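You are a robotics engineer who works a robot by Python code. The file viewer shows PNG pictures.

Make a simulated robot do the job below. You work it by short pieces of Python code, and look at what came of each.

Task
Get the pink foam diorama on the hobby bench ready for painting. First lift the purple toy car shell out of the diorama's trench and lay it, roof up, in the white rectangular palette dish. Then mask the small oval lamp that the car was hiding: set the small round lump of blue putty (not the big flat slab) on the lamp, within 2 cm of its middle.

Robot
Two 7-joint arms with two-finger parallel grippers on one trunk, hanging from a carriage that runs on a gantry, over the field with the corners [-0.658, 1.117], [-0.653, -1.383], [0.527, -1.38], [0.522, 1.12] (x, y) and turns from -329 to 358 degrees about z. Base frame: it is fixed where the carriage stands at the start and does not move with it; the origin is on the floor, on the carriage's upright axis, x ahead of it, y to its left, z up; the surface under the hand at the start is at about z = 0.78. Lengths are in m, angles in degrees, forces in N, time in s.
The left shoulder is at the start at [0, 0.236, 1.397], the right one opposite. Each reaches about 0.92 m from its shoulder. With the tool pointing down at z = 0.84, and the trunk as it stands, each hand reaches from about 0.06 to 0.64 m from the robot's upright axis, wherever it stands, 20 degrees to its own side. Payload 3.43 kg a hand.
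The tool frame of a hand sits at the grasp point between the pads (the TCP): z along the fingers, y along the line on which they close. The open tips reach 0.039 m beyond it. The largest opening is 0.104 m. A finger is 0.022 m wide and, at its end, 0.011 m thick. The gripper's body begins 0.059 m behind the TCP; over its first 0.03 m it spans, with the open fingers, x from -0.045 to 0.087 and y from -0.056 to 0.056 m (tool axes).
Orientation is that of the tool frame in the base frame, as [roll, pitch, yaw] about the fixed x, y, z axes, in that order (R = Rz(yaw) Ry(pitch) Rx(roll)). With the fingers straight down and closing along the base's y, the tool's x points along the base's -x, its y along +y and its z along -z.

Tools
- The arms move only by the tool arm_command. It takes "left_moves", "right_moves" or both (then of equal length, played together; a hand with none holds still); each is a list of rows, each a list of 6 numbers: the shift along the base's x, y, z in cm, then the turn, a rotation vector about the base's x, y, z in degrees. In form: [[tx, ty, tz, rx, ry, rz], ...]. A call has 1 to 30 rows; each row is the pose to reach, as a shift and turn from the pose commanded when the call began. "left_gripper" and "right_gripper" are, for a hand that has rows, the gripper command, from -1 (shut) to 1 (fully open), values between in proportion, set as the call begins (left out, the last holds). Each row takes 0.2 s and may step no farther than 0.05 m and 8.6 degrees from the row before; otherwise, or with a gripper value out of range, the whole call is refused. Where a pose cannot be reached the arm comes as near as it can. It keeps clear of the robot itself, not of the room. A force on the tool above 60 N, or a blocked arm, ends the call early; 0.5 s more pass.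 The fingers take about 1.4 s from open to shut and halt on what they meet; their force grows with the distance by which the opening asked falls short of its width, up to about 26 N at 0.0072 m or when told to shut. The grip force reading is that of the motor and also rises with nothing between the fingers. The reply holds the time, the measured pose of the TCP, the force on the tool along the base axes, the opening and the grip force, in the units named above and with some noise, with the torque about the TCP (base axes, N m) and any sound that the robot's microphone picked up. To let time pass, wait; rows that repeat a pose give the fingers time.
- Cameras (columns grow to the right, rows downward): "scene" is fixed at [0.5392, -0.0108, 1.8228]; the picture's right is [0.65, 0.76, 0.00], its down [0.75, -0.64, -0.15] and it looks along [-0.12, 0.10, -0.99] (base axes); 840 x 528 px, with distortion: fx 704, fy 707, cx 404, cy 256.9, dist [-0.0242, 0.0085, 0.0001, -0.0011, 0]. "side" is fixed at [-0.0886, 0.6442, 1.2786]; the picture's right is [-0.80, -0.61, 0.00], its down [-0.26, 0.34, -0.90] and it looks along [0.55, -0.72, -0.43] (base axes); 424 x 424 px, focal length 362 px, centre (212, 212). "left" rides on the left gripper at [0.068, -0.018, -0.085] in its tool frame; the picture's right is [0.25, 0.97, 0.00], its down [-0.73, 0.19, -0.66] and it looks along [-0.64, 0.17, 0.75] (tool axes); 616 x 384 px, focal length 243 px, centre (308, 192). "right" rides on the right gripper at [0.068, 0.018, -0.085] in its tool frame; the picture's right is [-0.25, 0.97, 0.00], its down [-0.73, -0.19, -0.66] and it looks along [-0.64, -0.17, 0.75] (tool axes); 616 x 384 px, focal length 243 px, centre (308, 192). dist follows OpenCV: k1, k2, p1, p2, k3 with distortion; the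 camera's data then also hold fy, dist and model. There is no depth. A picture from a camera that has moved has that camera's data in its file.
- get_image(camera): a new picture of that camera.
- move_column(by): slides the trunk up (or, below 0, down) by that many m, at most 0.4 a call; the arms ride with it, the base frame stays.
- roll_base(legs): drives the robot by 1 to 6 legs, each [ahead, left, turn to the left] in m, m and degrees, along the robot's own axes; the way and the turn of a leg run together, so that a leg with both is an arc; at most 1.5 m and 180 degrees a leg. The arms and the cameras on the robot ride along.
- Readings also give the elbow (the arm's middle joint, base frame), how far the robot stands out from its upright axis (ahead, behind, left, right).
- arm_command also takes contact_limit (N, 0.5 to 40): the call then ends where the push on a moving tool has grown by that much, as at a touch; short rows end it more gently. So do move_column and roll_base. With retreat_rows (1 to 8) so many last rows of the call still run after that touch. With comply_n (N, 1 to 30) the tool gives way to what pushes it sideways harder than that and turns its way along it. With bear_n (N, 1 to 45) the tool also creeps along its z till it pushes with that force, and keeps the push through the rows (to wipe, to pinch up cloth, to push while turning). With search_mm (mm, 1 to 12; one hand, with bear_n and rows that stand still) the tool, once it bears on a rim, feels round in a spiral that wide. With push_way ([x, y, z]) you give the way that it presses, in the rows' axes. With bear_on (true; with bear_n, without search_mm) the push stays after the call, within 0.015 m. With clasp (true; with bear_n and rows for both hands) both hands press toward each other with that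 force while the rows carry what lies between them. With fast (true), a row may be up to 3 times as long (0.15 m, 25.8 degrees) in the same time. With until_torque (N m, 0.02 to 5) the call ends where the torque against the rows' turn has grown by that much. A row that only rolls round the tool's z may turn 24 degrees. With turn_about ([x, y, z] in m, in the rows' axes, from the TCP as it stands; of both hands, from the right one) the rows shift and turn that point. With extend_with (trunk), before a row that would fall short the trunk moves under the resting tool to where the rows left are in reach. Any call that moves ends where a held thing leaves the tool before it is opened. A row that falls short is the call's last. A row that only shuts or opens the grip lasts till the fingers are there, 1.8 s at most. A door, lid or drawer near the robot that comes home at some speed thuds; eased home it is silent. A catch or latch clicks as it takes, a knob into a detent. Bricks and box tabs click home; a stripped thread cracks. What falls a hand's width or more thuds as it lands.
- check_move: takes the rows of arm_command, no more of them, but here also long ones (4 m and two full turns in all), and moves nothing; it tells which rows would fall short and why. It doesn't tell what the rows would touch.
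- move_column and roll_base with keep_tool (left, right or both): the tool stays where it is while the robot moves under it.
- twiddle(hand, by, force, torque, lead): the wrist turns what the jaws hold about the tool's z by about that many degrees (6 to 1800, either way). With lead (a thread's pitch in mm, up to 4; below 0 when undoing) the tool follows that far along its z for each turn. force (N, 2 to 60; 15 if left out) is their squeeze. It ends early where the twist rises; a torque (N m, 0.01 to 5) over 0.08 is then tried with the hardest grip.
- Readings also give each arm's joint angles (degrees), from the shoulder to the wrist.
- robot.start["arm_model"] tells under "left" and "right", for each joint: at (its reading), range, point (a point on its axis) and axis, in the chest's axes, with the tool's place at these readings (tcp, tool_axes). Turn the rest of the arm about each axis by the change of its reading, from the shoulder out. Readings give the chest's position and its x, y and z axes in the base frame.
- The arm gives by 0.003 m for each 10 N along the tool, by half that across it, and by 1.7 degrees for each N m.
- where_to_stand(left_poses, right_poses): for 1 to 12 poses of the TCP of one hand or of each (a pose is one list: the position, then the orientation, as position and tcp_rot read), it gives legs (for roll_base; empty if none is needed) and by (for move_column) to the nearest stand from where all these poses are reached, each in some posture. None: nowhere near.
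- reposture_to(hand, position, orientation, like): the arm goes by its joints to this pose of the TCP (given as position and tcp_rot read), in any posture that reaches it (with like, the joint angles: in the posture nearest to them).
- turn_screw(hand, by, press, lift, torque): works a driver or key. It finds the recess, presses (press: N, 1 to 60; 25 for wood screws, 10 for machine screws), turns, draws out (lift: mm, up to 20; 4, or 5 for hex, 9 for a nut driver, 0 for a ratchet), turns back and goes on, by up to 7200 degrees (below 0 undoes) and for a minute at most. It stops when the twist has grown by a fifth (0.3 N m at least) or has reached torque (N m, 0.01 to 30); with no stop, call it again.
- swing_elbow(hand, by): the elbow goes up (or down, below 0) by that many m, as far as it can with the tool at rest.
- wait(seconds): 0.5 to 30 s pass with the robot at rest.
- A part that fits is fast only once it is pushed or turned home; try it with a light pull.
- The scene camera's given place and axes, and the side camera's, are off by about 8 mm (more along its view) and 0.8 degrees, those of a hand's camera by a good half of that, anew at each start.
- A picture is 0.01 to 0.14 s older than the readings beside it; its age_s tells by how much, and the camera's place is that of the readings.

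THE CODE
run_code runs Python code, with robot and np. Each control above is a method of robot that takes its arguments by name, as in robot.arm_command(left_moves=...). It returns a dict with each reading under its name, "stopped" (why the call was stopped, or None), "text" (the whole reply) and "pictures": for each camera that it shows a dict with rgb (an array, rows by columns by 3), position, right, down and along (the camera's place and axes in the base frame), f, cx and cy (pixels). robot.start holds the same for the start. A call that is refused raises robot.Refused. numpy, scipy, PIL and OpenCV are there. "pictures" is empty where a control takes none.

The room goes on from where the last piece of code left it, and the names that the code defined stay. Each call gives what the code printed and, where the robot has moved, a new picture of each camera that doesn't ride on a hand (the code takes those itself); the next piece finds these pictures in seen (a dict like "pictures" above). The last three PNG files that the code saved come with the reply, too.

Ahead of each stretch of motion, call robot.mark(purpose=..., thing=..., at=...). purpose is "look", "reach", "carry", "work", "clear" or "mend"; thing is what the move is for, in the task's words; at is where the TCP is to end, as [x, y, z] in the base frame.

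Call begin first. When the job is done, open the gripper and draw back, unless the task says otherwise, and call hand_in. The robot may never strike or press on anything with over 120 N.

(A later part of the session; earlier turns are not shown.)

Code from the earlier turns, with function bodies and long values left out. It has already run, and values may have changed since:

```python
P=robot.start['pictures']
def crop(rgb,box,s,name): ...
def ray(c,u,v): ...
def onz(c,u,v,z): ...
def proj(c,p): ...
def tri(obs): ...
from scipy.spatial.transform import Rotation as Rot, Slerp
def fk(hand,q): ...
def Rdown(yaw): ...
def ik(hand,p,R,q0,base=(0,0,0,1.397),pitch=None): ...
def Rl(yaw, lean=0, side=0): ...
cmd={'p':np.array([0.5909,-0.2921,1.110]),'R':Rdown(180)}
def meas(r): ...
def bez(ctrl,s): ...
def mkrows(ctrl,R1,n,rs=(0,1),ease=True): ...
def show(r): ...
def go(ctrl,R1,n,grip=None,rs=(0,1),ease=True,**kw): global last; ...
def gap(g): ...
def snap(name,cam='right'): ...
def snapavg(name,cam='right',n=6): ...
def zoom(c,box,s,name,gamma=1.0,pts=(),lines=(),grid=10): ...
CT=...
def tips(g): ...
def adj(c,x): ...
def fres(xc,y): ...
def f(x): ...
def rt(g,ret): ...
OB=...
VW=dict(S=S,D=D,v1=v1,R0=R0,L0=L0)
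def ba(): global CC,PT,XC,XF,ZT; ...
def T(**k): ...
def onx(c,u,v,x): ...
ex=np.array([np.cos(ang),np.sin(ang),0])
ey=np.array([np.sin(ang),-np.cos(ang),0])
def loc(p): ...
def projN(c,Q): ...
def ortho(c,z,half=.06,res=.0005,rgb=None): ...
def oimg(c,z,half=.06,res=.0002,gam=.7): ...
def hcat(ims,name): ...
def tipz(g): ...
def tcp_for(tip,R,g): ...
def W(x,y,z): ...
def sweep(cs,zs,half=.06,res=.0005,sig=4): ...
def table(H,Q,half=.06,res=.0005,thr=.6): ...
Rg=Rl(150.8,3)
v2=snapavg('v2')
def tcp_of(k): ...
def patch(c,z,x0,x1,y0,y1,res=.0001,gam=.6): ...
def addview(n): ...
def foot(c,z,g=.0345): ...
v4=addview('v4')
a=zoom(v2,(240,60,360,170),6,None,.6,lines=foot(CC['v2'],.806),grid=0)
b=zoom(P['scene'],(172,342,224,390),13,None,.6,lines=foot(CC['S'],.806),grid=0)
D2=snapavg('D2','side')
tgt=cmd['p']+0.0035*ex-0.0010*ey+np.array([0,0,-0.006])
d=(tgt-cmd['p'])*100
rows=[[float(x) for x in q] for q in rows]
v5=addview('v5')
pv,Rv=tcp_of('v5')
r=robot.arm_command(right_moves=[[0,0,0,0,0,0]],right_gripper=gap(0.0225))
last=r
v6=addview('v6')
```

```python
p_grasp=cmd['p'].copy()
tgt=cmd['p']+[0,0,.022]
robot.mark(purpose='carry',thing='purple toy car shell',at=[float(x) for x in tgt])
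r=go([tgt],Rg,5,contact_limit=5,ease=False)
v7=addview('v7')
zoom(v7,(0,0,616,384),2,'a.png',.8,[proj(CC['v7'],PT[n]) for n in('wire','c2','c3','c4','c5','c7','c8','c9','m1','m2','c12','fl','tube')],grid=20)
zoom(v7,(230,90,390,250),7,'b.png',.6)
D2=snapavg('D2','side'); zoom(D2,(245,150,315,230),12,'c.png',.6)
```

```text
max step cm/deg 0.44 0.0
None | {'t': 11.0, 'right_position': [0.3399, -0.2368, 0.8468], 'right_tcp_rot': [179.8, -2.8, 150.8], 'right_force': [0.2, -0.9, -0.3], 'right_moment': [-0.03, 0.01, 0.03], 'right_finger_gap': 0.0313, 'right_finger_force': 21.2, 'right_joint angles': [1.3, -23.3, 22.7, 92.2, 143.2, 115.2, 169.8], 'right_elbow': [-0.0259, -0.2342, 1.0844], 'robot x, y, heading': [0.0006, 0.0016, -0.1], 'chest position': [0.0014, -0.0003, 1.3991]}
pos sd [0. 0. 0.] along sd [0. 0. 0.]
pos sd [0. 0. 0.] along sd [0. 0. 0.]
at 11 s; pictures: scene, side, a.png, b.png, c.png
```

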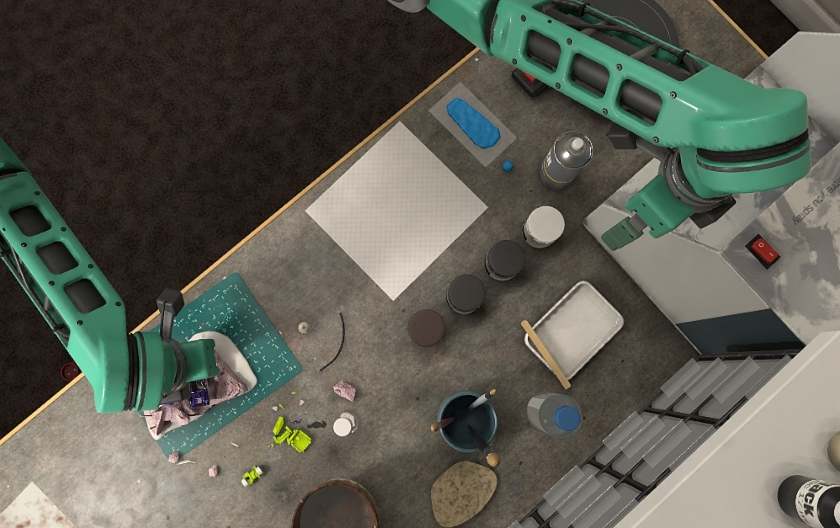

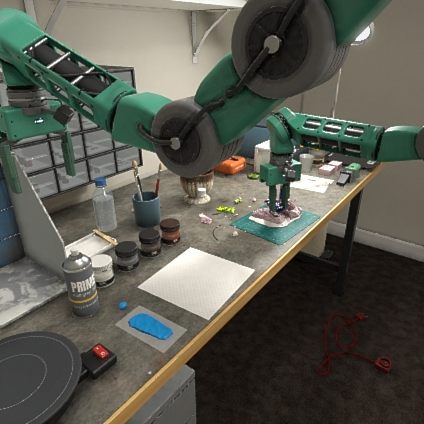

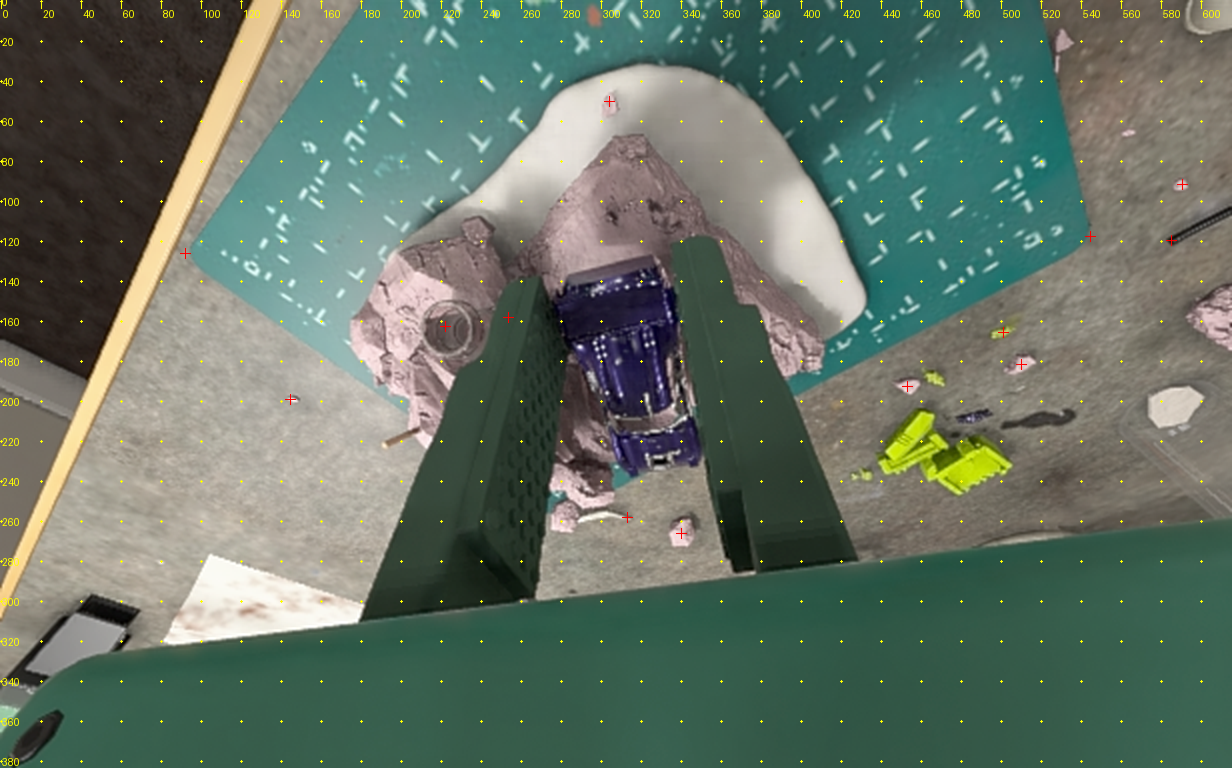

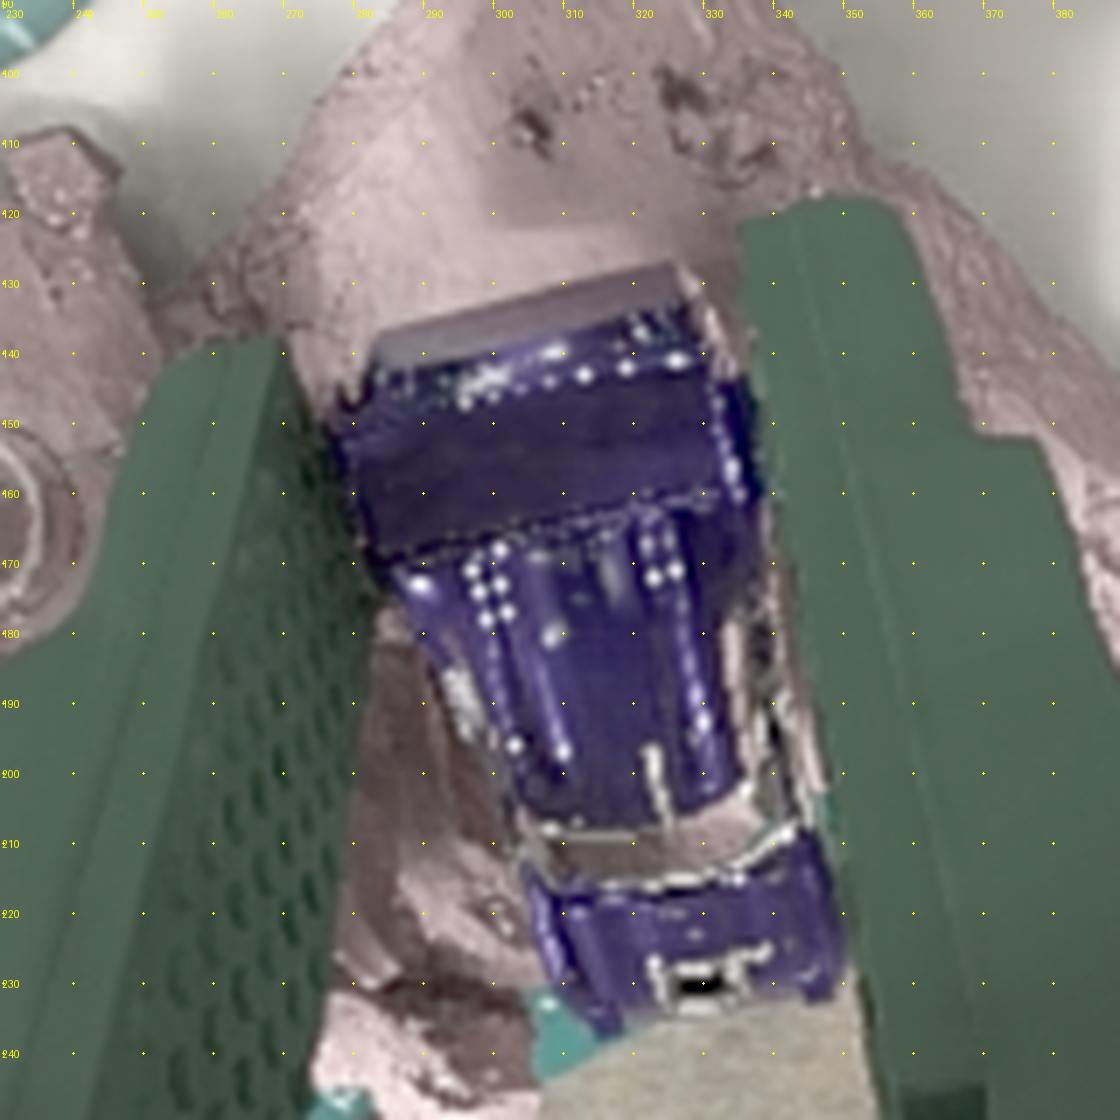

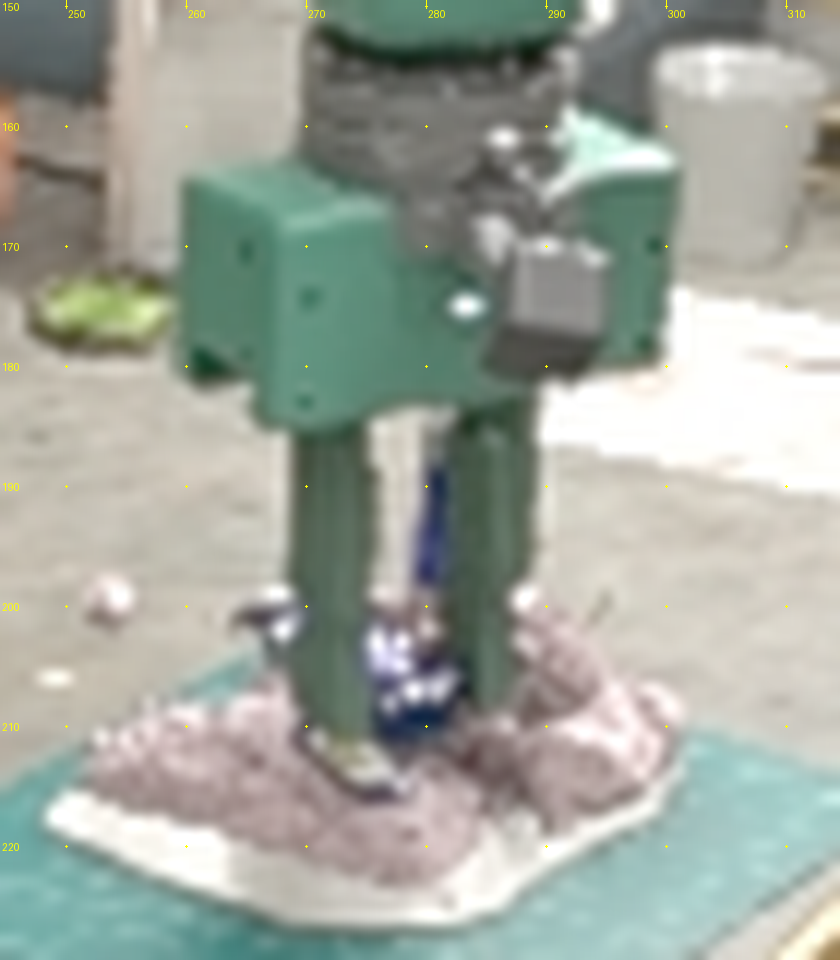

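```python
q=np.array(last['right_joint angles'])
for base in [(0.04,0.16,30,1.397),(0.07,0.15,30,1.397),(0.05,0.18,25,1.397)]:
    print(base)
    for p,R in [([.657,.185,.815],Rl(270,7)),([.657,.185,.93],Rl(270,7)),([.405,.288,.805],Rl(235,-15)),([.365,-.25,.83],Rl(150,0)),([.365,-.25,.83],Rl(170,0))]:
        qq,e,pts=ik('right',p,R,q,base); print('  ',qq.round(0),round(e,3),pts[3])
Sc=CC['S']
print('wall foot',onz(Sc,770,0,0),onz(Sc,800,31,0),'bench end',onz(Sc,708,0,.78),onz(Sc,766,56,.78))
print('booth far top',onz(Sc,800,32,1.03),onz(Sc,762,68,.86),'near top',onz(Sc,721,252,1.03))
print('shelf',onz(Sc,824,332,1.35),onz(Sc,636,527,1.35))
print('brush',tri([(Sc,492.5,391),(CC['D'],135.5,172)]))
```

```text
(0.04, 0.16, 30, 1.397)
   [  3.  28.   8.  42. 144.  97.  89.] 0.0 [0.3365 0.0471 1.1445]
   [  3.  16.  26.  52. 132. 121.  75.] 0.0 [0.3201 0.0387 1.1479]
   [-23. -18.  17.  86. 157.  83. 154.] 0.0 [ 0.1498 -0.0552  1.0808]
   [ 75. -34.  23.  99. 146. 106. 131.] 0.0 [0.0991 0.0142 1.0963]
   [ 75. -34.  24.  98. 146. 106. 112.] 0.0 [0.0992 0.0141 1.0973]
(0.07, 0.15, 30, 1.397)
   [  0.  20.  12.  48. 143. 101.  89.] 0.0 [0.3394 0.0314 1.1283]
   [  0.  10.  30.  56. 131. 124.  75.] 0.0 [0.3276 0.0248 1.1383]
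   [-28. -19.  17.  87. 155.  83. 159.] 0.0 [ 0.1762 -0.0731  1.0813]
   [ 78. -38.  22. 103. 147. 105. 129.] 0.0 [0.1143 0.0271 1.1045]
   [ 78. -39.  23. 102. 147. 104. 109.] 0.0 [0.1144 0.027  1.1054]
(0.05, 0.18, 25, 1.397)
   [ -1.  29.   7.  41. 144.  96.  88.] 0.0 [0.3335 0.0549 1.147 ]
   [ -1.  17.  26.  52. 132. 121.  74.] 0.0 [0.3162 0.0466 1.1493]
   [-26. -18.  17.  86. 157.  83. 152.] 0.0 [ 0.1391 -0.0468  1.081 ]
   [ 70. -31.  23.  97. 146. 107. 131.] 0.0 [0.1002 0.0159 1.0933]
   [ 70. -32.  24.  96. 146. 107. 111.] 0.0 [0.1003 0.0158 1.0943]
wall foot [0.4374 1.4043 0.    ] [0.5561 1.4023 0.    ] bench end [0.4162 0.7203 0.78  ] [0.5424 0.7238 0.78  ]
booth far top [0.5464 0.5992 1.03  ] [0.5511 0.6495 0.86  ] near top [0.6734 0.3398 1.03  ]
shelf [0.701  0.2113 1.35  ] [0.7088 0.0322 1.35  ]
brush (array([0.6265, 0.0448, 0.9545]), [0.0011, 0.0011])
at 11 s; pictures: none, as the robot has not moved
```

```python
tgt=np.array([0.405,-0.195,0.97])
robot.mark(purpose='carry',thing='purple toy car shell',at=[0.657,0.185,0.815])
p0=cmd['p'].copy()
r=go([p0+[0,0,.07],p0+[.01,.012,.12],tgt],Rl(200,5),11,rs=(0.22,1))
assert not r['stopped'] and r['right_finger_gap']>0.028
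v8=addview('v8'); S2=snapavg('S2','scene'); D3=snapavg('D3','side')
b0=np.array(r['robot x, y, heading'])
r=robot.roll_base(legs=[[0.085,0.15,28]]); last=r; print(r['text'])
v9=addview('v9'); S3=snapavg('S3','scene')
zoom(v9,(0,0,616,384),2,'a.png',.8,grid=20)
zoom(S3,(160,330,240,430),11,'b.png',.7,grid=5)
zoom(D3,(245,175,315,235),14,'c.png',.7,grid=5)
```

```text
max step cm/deg 1.97 7.59
None | {'t': 13.7, 'right_position': [0.4062, -0.1961, 0.9687], 'right_tcp_rot': [179.9, -4.8, -160.0], 'right_force': [0.1, -0.1, -0.1], 'right_moment': [-0.01, 0.01, 0.0], 'right_finger_gap': 0.0313, 'right_finger_force': 20.8, 'right_joint angles': [-6.2, -17.5, 42.4, 81.3, 121.8, 144.0, 108.9], 'right_elbow': [0.0533, -0.2302, 1.1146], 'robot x, y, heading': [0.0006, 0.0016, -0.1], 'chest position': [0.0013, -0.0003, 1.3991]}
pos sd [0. 0. 0.] along sd [0. 0. 0.]
pos sd [0. 0. 0.] along sd [0. 0. 0.]
pos sd [0. 0. 0.] along sd [0. 0. 0.]
t: 15.6
left_position: [0.4095, 0.7128, 1.0573]
left_tcp_rot: [-180.0, 0.0, -151.7]
left_force: [0.3, 0.7, 0.0]
left_moment: [-0.01, -0.04, 0.0]
left_finger_gap: 0.1042
left_finger_force: 0.1
left_joint angles: [7.5, 39.2, -5.2, 78.8, 119.6, 148.4, 112.1]
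left_elbow: [0.1158, 0.5042, 1.16]
right_position: [0.4954, 0.1831, 0.9681]
right_tcp_rot: [-179.9, -4.8, -131.9]
right_force: [-0.3, -0.2, -0.1]
right_moment: [0.01, 0.01, 0.0]
right_finger_gap: 0.0313
right_finger_force: 20.9
right_joint angles: [-6.2, -17.5, 42.4, 81.4, 121.9, 143.9, 109.1]
right_elbow: [0.2003, -0.014, 1.1152]
trunk travel left (down, up): [-0.572, 0.068]
robot x, y, heading: [0.047, 0.1643, 28.3]
stands out: [0.641, 0.123, 0.378, 0.314]
chest position: [0.0467, 0.1636, 1.3973]
chest axes: [[0.8806, 0.4738, -0.0001], [-0.4738, 0.8806, -0.0003], [0.0, 0.0003, 1.0]]
pos sd [0. 0. 0.] along sd [0. 0. 0.]
pos sd [0. 0. 0.] along sd [0. 0. 0.]
at 16 s; pictures: scene, side, a.png, b.png, c.png
```

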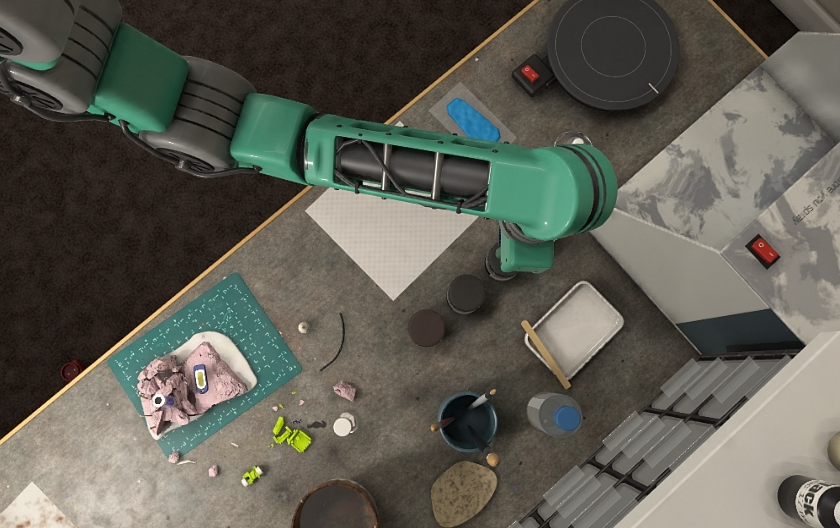

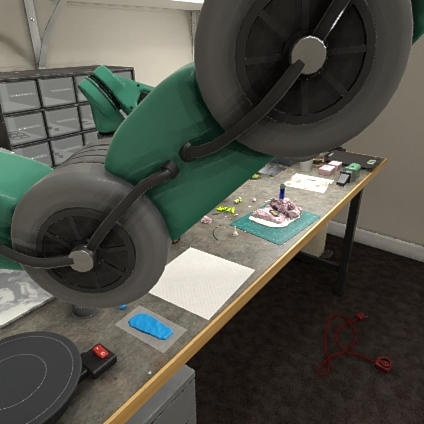

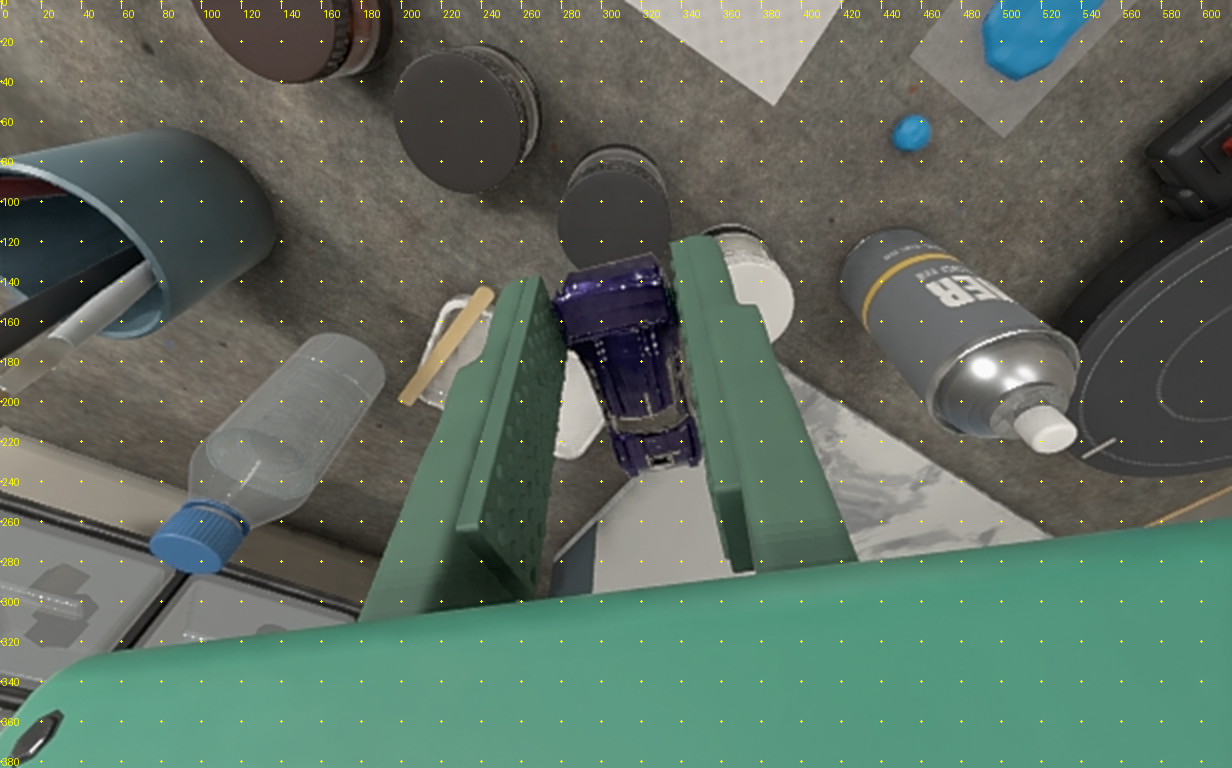

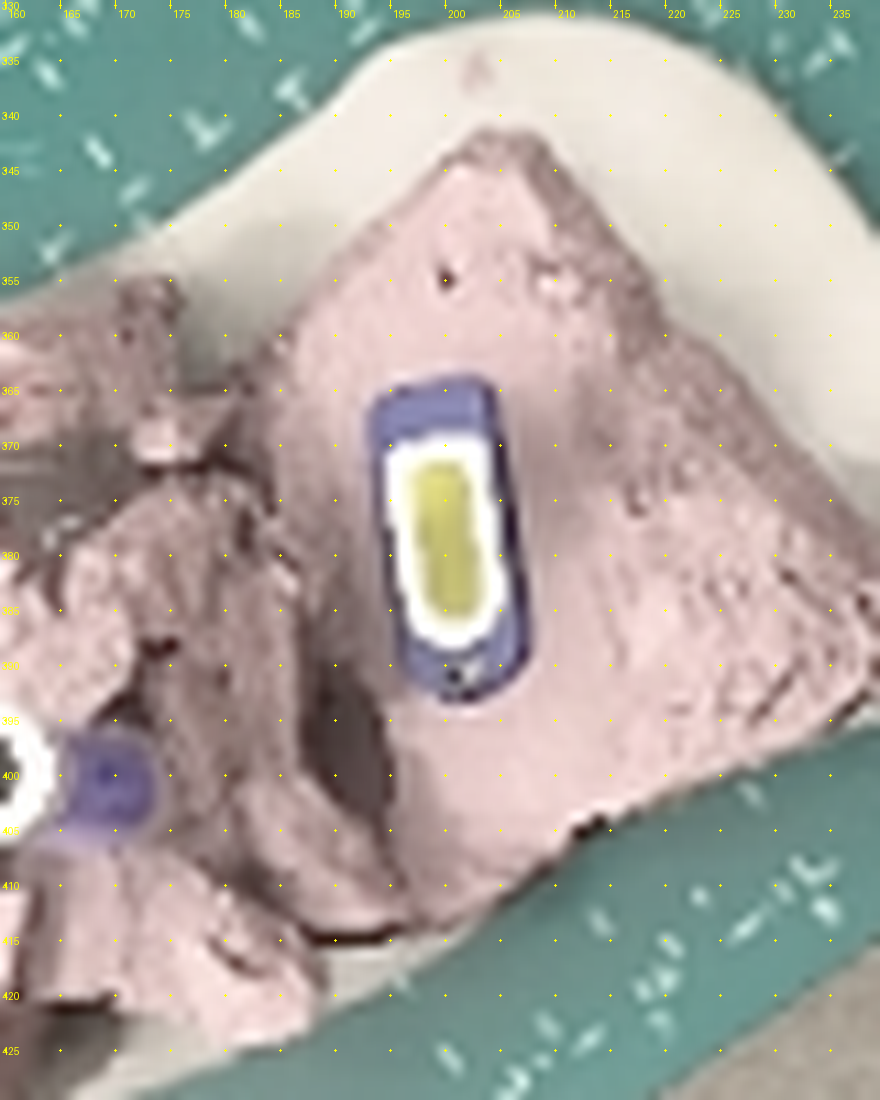

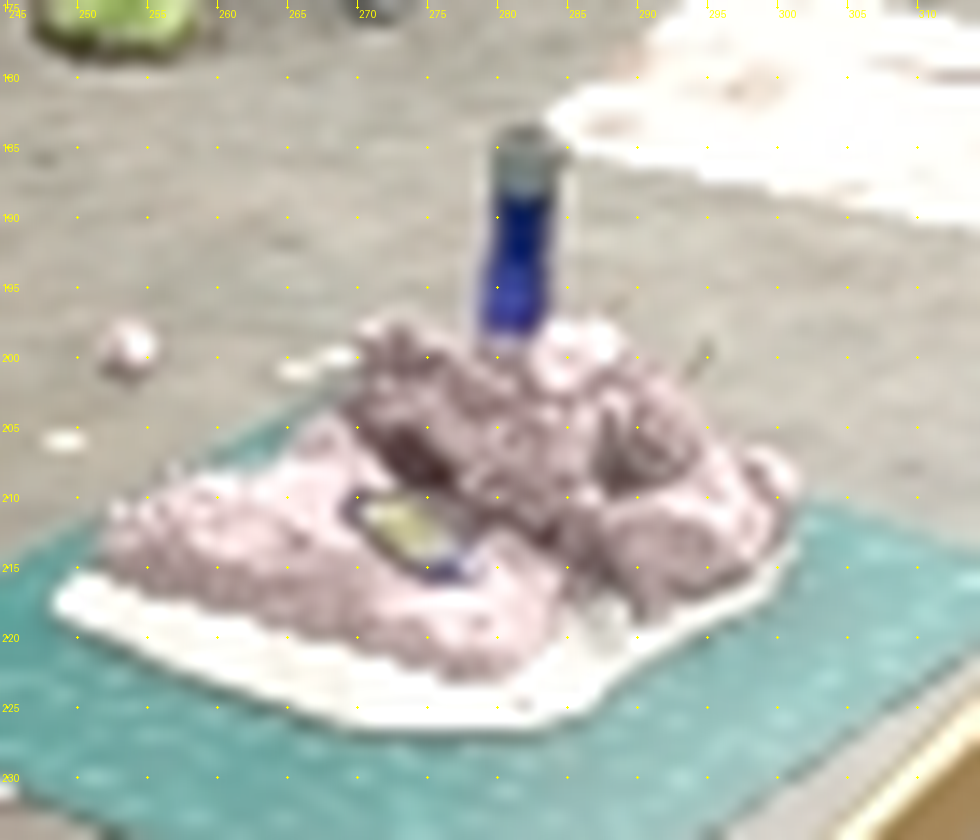

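```python
print(robot.check_move(right_moves=[[0,40,0,0,0,0]])['text'])
new9=dict(putty=(455,65.3),t2=(386,52.5),s1=(501,68.3),s2=(454,28),can=(526,216.5),st1=(243,144),st2=(202,200.5),bcap=(95.5,270),j2=(228,60))
for n,uv in new9.items(): print(n,proj(CC['v9'],PT[n])-uv); OB[n][1]['v9']=uv
for k in('v5','v6','v7','v8'): VW.pop(k,None)
ba(); CTc=adj(CT,XC[2])
for n in('putty','can','bcap','st1','st2','d1','d2','d3'): print(n,PT[n])
print('v9 tcp',tcp_of('v9')[0],last['right_position'])
Sc=CC['S']; zr=.794
cs=[onz(Sc,*uv,zr) for uv in[(583,280.5),(623.5,321.5),(524,339.5)]]
# rim edges from the scene picture
e1=[onz(Sc,*uv,zr) for uv in[(532,326.5),(575,283.5)]]; e2=[onz(Sc,*uv,zr) for uv in[(574,378),(620,329)]]; e3=[onz(Sc,*uv,zr) for uv in[(591,284),(620,314)]]
print(e1,e2,e3)
CC['v8']=adj(v8,XC[2])
print('lamp',tri([(Sc,200,378.7),(CC['D'],273.5,212)]))
zoom(v8,(0,0,616,384),2,'a.png',.8,[proj(CC['v8'],[.36,-.247,.803])],grid=20)
zoom(v9,(430,40,490,90),14,'b.png',.8,grid=5)
```

```text
right hand would fall short: row 1 (row 1: the arm is stretched; short by 0.069 m and 0.0 degrees; no clear posture reaches the last pose from here; with extend_with the robot looks for a place from which the rows are in reach)
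putty [-0.3682  3.7733]
t2 [0.2763 2.2343]
s1 [-1.4311  2.6646]
s2 [-0.3067  3.1632]
can [0.1488 3.4859]
st1 [0.8011 2.5915]
st2 [0.0925 1.5371]
bcap [-1.8798  7.9991]
j2 [2.4062 5.1666]
rms 0.5723802670343122 table 0.7816764258451945 finger [0.0207 0.0009 0.0007 0.039  0.0691 0.1871]
[[-0.0026  0.0019  0.0086  0.0006 -0.0052  0.0053]
 [-0.0018 -0.0042 -0.0008 -0.0083 -0.0014  0.0008]
 [ 0.001   0.0012  0.008  -0.0024 -0.0064  0.0019]
 [ 0.0006  0.003  -0.0001 -0.0004 -0.     -0.0012]]
  res c8 {'S': [0.9, 0.4], 'D': [-2.3, -0.3], 'v1': [0.1, -0.3], 'v2': [-0.3, -0.6], 'v3': [-0.6, 0.1], 'v4': [-1.2, -0.5]}
  res m1 {'S': [0.3, -1.6], 'D': [-0.2, -0.4], 'v1': [-0.7, 0.3], 'v2': [-0.4, 0.5], 'v3': [0.5, -0.4], 'v4': [0.0, 0.6]}
  res bcap {'S': [-1.0, 0.1], 'D': [0.0, 1.4], 'L0': [0.3, 0.3], 'v9': [0.1, 1.6]}
putty [0.4093 0.2939 0.7871]
can [0.4636 0.3441 0.9253]
bcap [0.7143 0.095  0.927 ]
st1 [0.5981 0.155  0.7954]
st2 [0.7092 0.1417 0.7956]
d1 [0.6106 0.2617 0.7901]
d2 [0.6935 0.2661 0.7918]
d3 [0.619  0.1393 0.7904]
v9 tcp [0.4976 0.1839 0.9708] [0.4954, 0.1831, 0.9681]
[array([0.612 , 0.1598, 0.794 ]), array([0.6067, 0.2492, 0.794 ])] [array([0.7055, 0.1565, 0.794 ]), array([0.6976, 0.2541, 0.794 ])] [array([0.6225, 0.2665, 0.794 ]), array([0.6819, 0.2689, 0.794 ])]
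lamp (array([ 0.3596, -0.2495,  0.7996]), [0.0004, 0.0004])
at 16 s; pictures: scene, side, a.png, b.png
```

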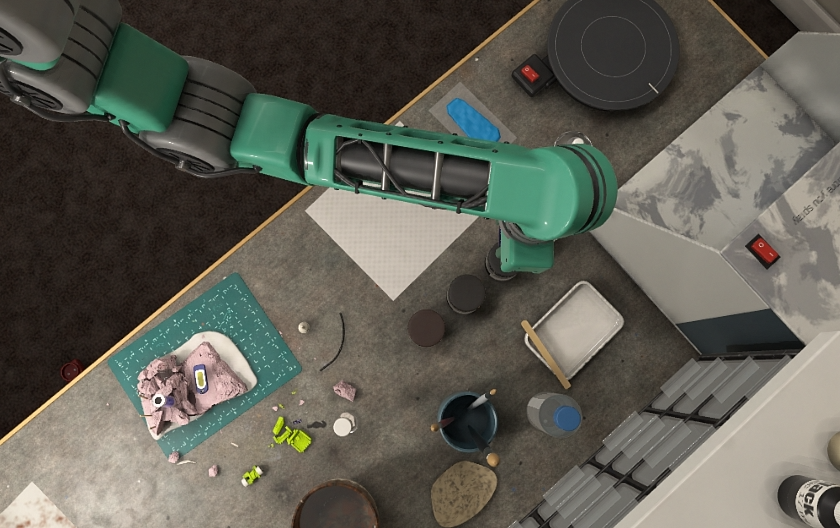

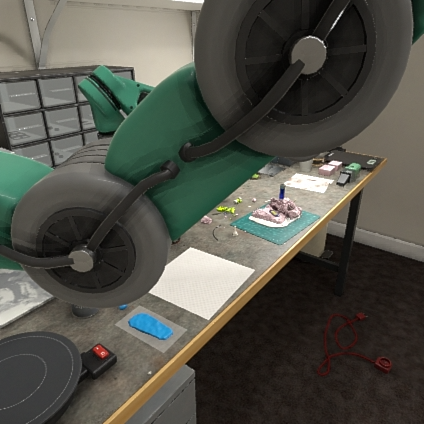

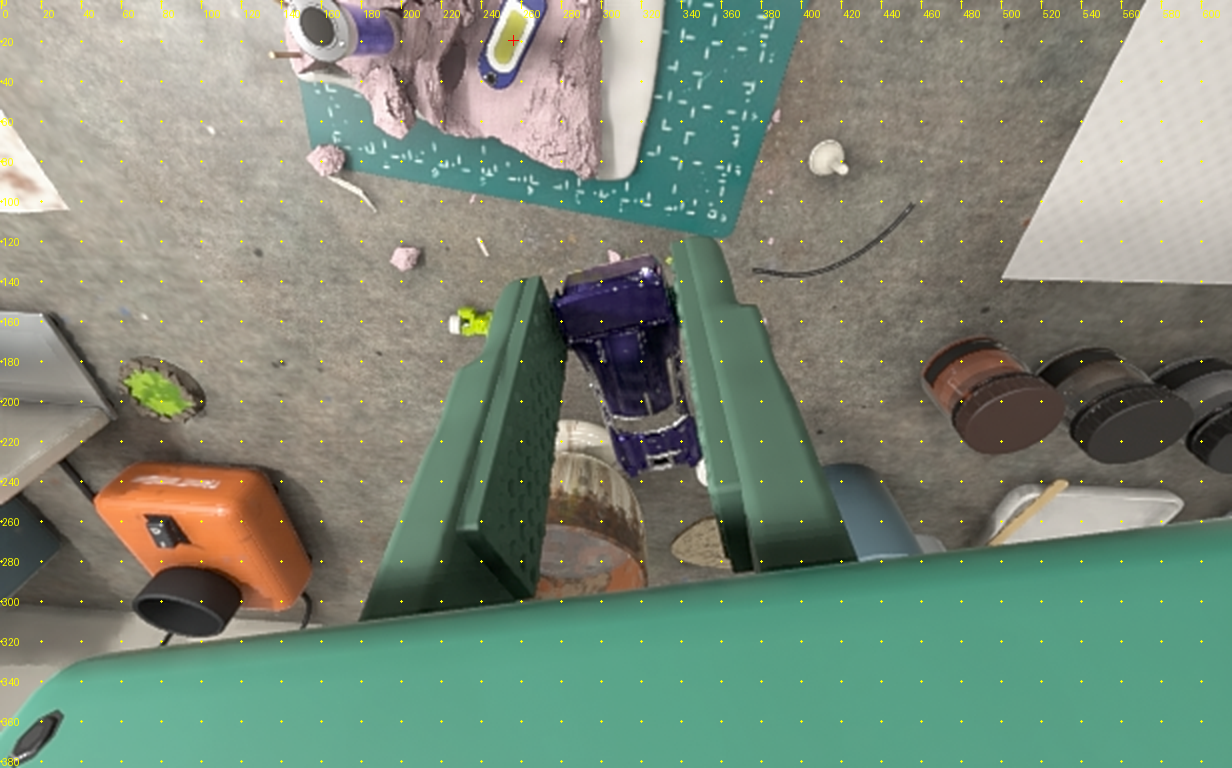

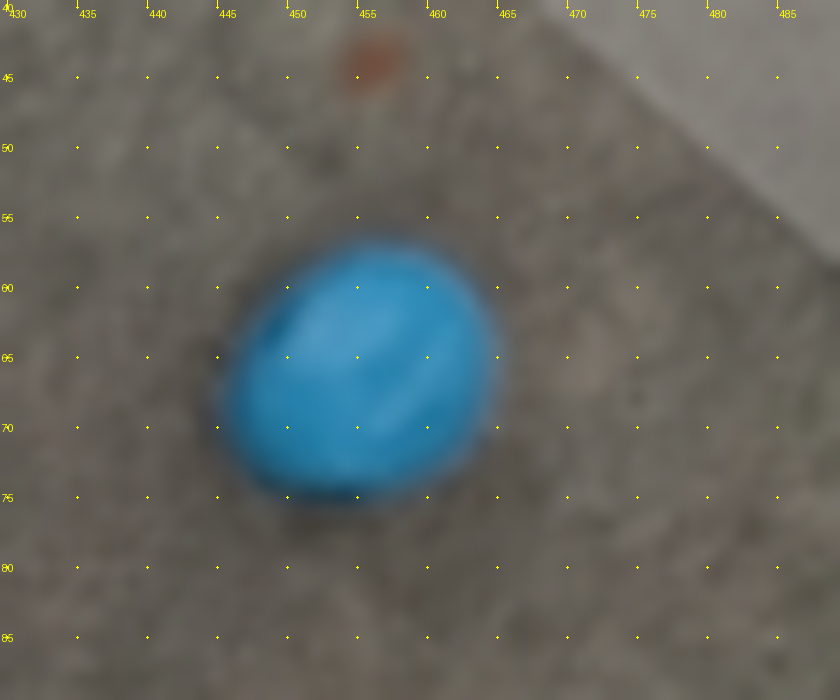

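```python
def rebase(b0,b1):
    Rz=Rot.from_euler('z',b1[2]-b0[2],degrees=True).as_matrix()
    cmd['p']=Rz@(cmd['p']-[b0[0],b0[1],0])+[b1[0],b1[1],0]; cmd['R']=Rz@cmd['R']
rebase(b0,np.array(last['robot x, y, heading'])); print(cmd['p'],Rot.from_matrix(cmd['R']).as_euler('xyz',degrees=True))
Rp=Rl(274,7)
place=tcp_for([.6555,.1836,.790],Rp,.0313); print(place)
tgt=place+[0,0,.028]
ctrl=[[.60,.19,.985],[place[0],place[1],.96],tgt]
print(robot.check_move(right_moves=mkrows(ctrl,Rp,13,(0,.65)))['text'])
robot.mark(purpose='carry',thing='purple toy car shell',at=[float(x) for x in place])
r=go(ctrl,Rp,13,rs=(0,.65))
v10=addview('v10')
zoom(v10,(0,0,616,384),2,'a.png',.8,[proj(CC['v10'],PT[n]) for n in('st1','st2','d1','d2','d3','bo')],grid=20)
S4=snapavg('S4','scene'); zoom(S4,(480,230,700,450),4,'b.png',.8,grid=0)
```

```text
[0.4962 0.1837 0.97  ] [-180.    -5.  -131.6]
[0.6553 0.1867 0.8152]
max step cm/deg 2.5 7.15
every row is in reach
max step cm/deg 2.5 7.15
None | {'t': 18.6, 'right_position': [0.6562, 0.187, 0.8415], 'right_tcp_rot': [-179.9, -6.7, -86.7], 'right_force': [0.5, 0.0, 0.6], 'right_moment': [-0.02, 0.01, -0.01], 'right_finger_gap': 0.0313, 'right_finger_force': 20.7, 'right_joint angles': [1.0, 21.5, 17.6, 42.6, 142.3, 101.6, 83.1], 'right_elbow': [0.3277, 0.0419, 1.1455], 'robot x, y, heading': [0.0471, 0.1647, 28.3], 'chest position': [0.0464, 0.1648, 1.399]}
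pos sd [0. 0. 0.] along sd [0. 0. 0.]
pos sd [0. 0. 0.] along sd [0. 0. 0.]
at 19 s; pictures: scene, side, a.png, b.png
```

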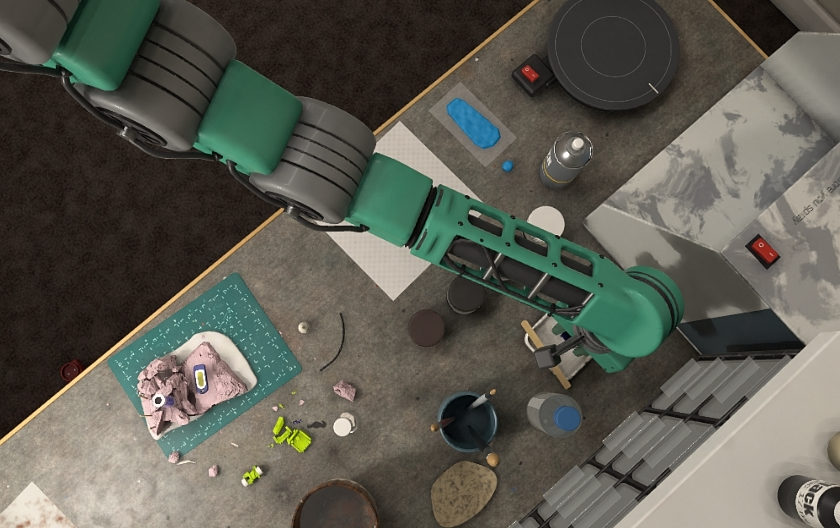

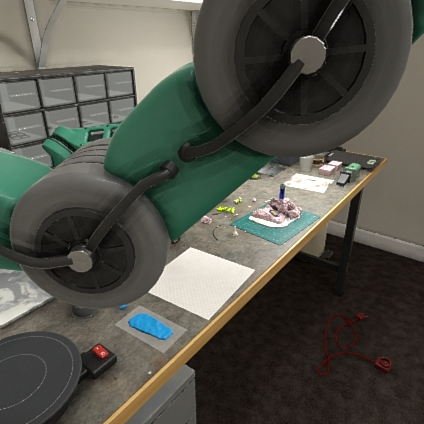

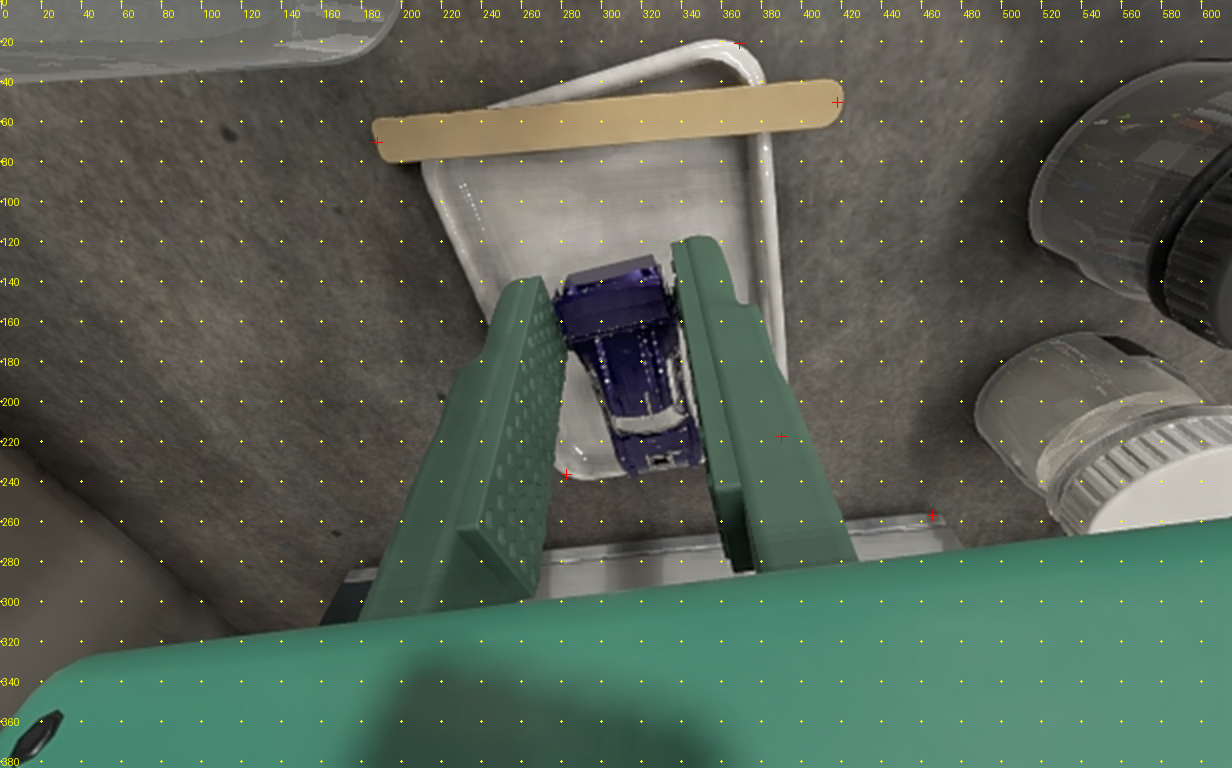

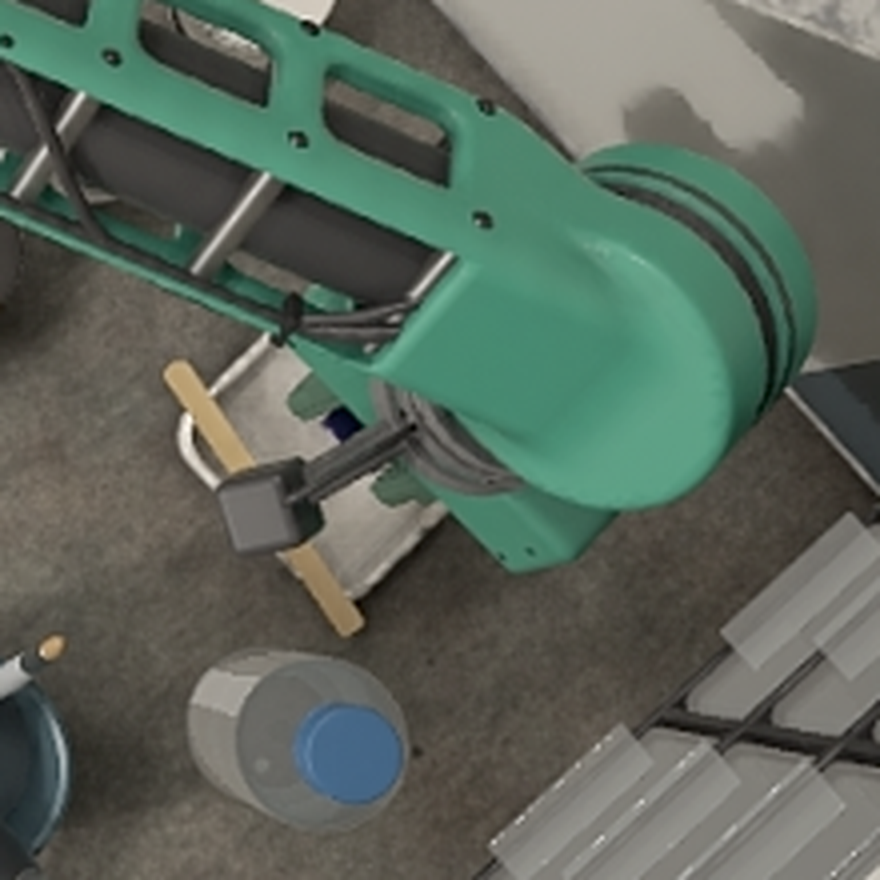

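```python
def lower(steps,lim=2.0,lat=(0,0)):
    global last
    z=np.cumsum(steps); n=len(z)
    rows=[[float(lat[0]*100*min(1,(i+1)/2)),float(lat[1]*100*min(1,(i+1)/2)),float(-z[i]*100),0,0,0] for i in range(n)]
    z0=last['right_position'][2]
    r=robot.arm_command(right_moves=rows,contact_limit=lim); last=r; show(r)
    cmd['p']=cmd['p']+[lat[0],lat[1],(r['right_position'][2]-z0) if r['stopped'] else -z[-1]]
    return r
robot.mark(purpose='carry',thing='purple toy car shell',at=[float(x) for x in place])
r=lower([.004,.005,.005,.004,.003,.002,.0015,.0015,.0015,.0015,.0015,.0015])
v11=addview('v11')
zoom(v11,(150,20,470,300),4,'a.png',.8,[proj(CC['v11'],PT[n]) for n in('st1','st2','d1','d2','d3','bo')],grid=20)
```

```text
stopped in row 11 (right hand): the force on the tool changed by as much as was asked; the commanded pose now lies on the row's line, as far along as the tool got | {'t': 21.3, 'right_position': [0.6558, 0.1882, 0.8162], 'right_tcp_rot': [180.0, -6.5, -86.6], 'right_force': [-0.8, 1.0, 1.4], 'right_moment': [0.04, -0.02, -0.03], 'right_finger_gap': 0.0313, 'right_finger_force': 21.2, 'right_joint angles': [1.0, 25.2, 13.3, 38.7, 144.9, 95.6, 86.2], 'right_elbow': [0.3354, 0.0461, 1.1519], 'robot x, y, heading': [0.0471, 0.1647, 28.3], 'chest position': [0.0465, 0.1648, 1.399]}
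pos sd [0. 0. 0.] along sd [0. 0. 0.]
at 21 s; pictures: scene, side, a.png
```

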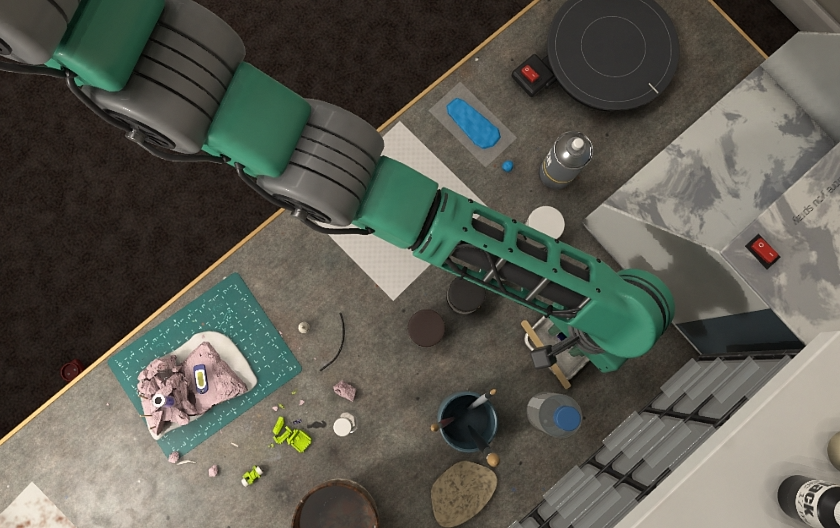

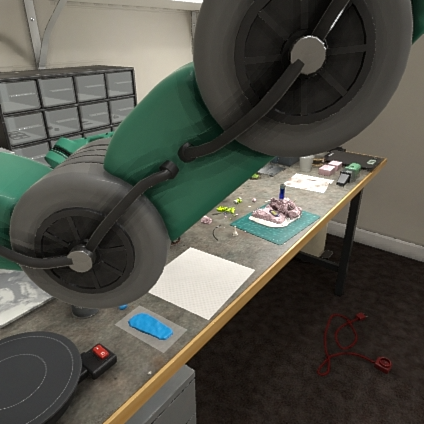

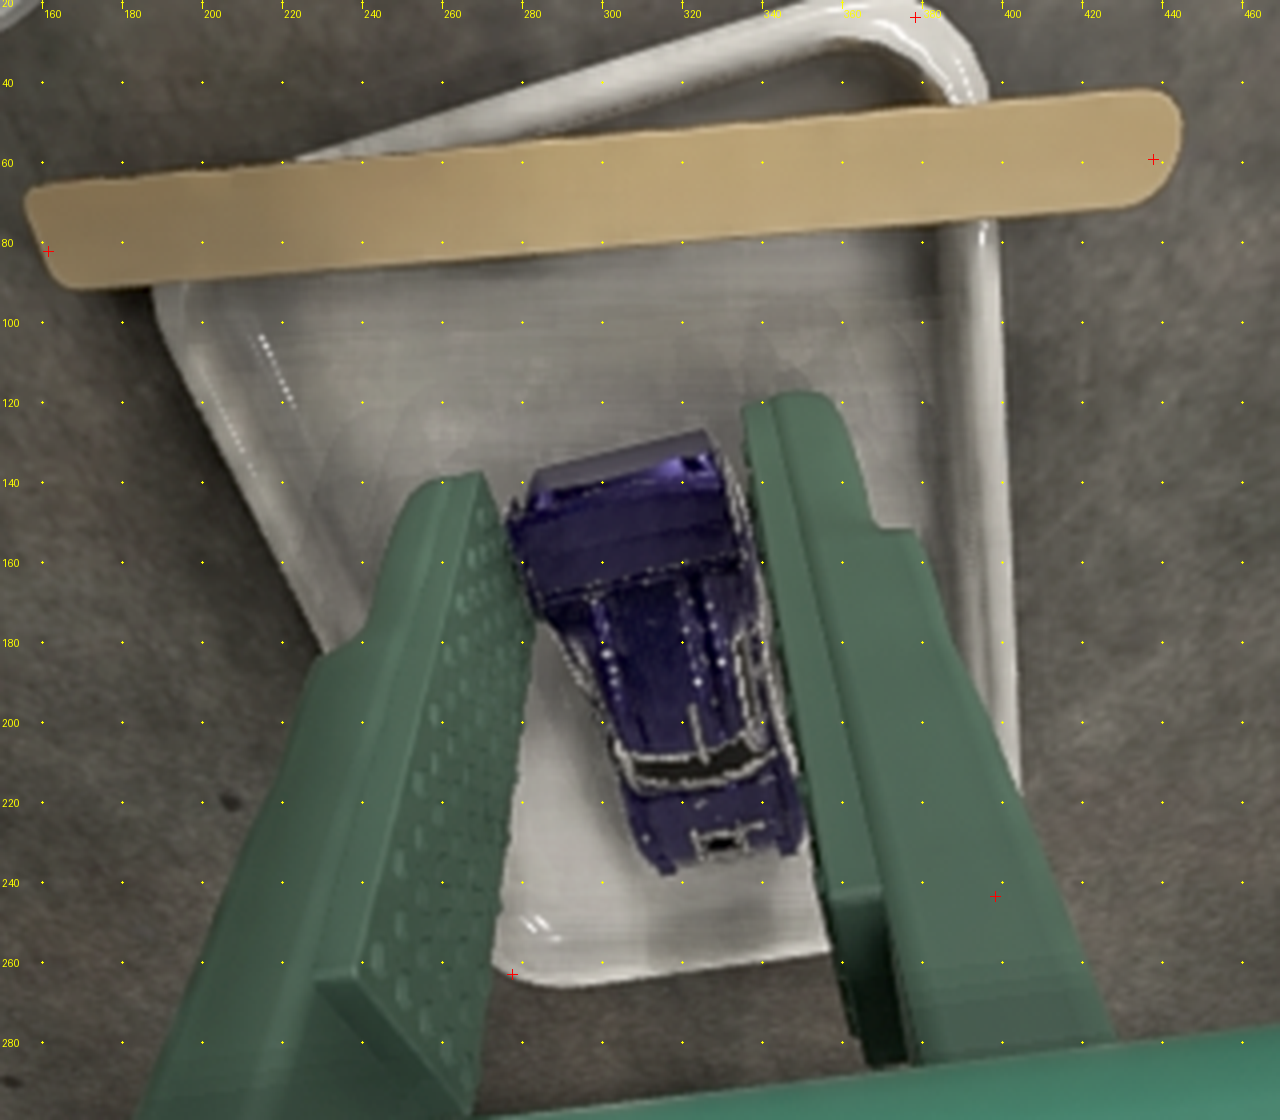

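```python
tgt=cmd['p']+[-.004,0,.065]
robot.mark(purpose='clear',thing='purple toy car shell',at=[float(x) for x in tgt])
r=robot.arm_command(right_moves=[[0,0,.05,0,0,0]],right_gripper=gap(0.040)); cmd['p']=cmd['p']+[0,0,.0005]; show(r)
if r['right_finger_gap']<0.037:
    r=robot.arm_command(right_moves=[[0,0,0,0,0,0]]*2); show(r)
v12=addview('v12')
assert r['right_finger_gap']>0.037
r=go([cmd['p']+[0,0,.04],tgt],Rp,5)
v13=addview('v13')
zoom(v12,(150,20,470,300),3,'a.png',.8,grid=0)
zoom(v13,(0,0,616,384),2,'b.png',.8,grid=20)
```

```text
None | {'t': 22.0, 'right_position': [0.6558, 0.1881, 0.8161], 'right_tcp_rot': [180.0, -6.5, -86.6], 'right_force': [-0.4, 0.3, 0.0], 'right_moment': [-0.02, 0.01, 0.01], 'right_finger_gap': 0.04, 'right_finger_force': 0.1, 'right_joint angles': [1.0, 25.2, 13.3, 38.7, 144.9, 95.6, 86.2], 'right_elbow': [0.3354, 0.0461, 1.1519], 'robot x, y, heading': [0.0471, 0.1647, 28.3], 'chest position': [0.0465, 0.1648, 1.399]}
pos sd [0. 0. 0.] along sd [0. 0. 0.]
max step cm/deg 1.7 0.0
None | {'t': 23.4, 'right_position': [0.6509, 0.1881, 0.8816], 'right_tcp_rot': [180.0, -6.5, -86.6], 'right_force': [0.3, -0.3, 0.4], 'right_moment': [0.01, -0.01, -0.01], 'right_finger_gap': 0.04, 'right_finger_force': 0.0, 'right_joint angles': [0.9, 16.3, 23.5, 48.3, 138.1, 110.5, 78.2], 'right_elbow': [0.3174, 0.0399, 1.1457], 'robot x, y, heading': [0.0471, 0.1647, 28.3], 'chest position': [0.0465, 0.1648, 1.399]}
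pos sd [0. 0. 0.] along sd [0. 0. 0.]
at 23 s; pictures: scene, side, a.png, b.png
```

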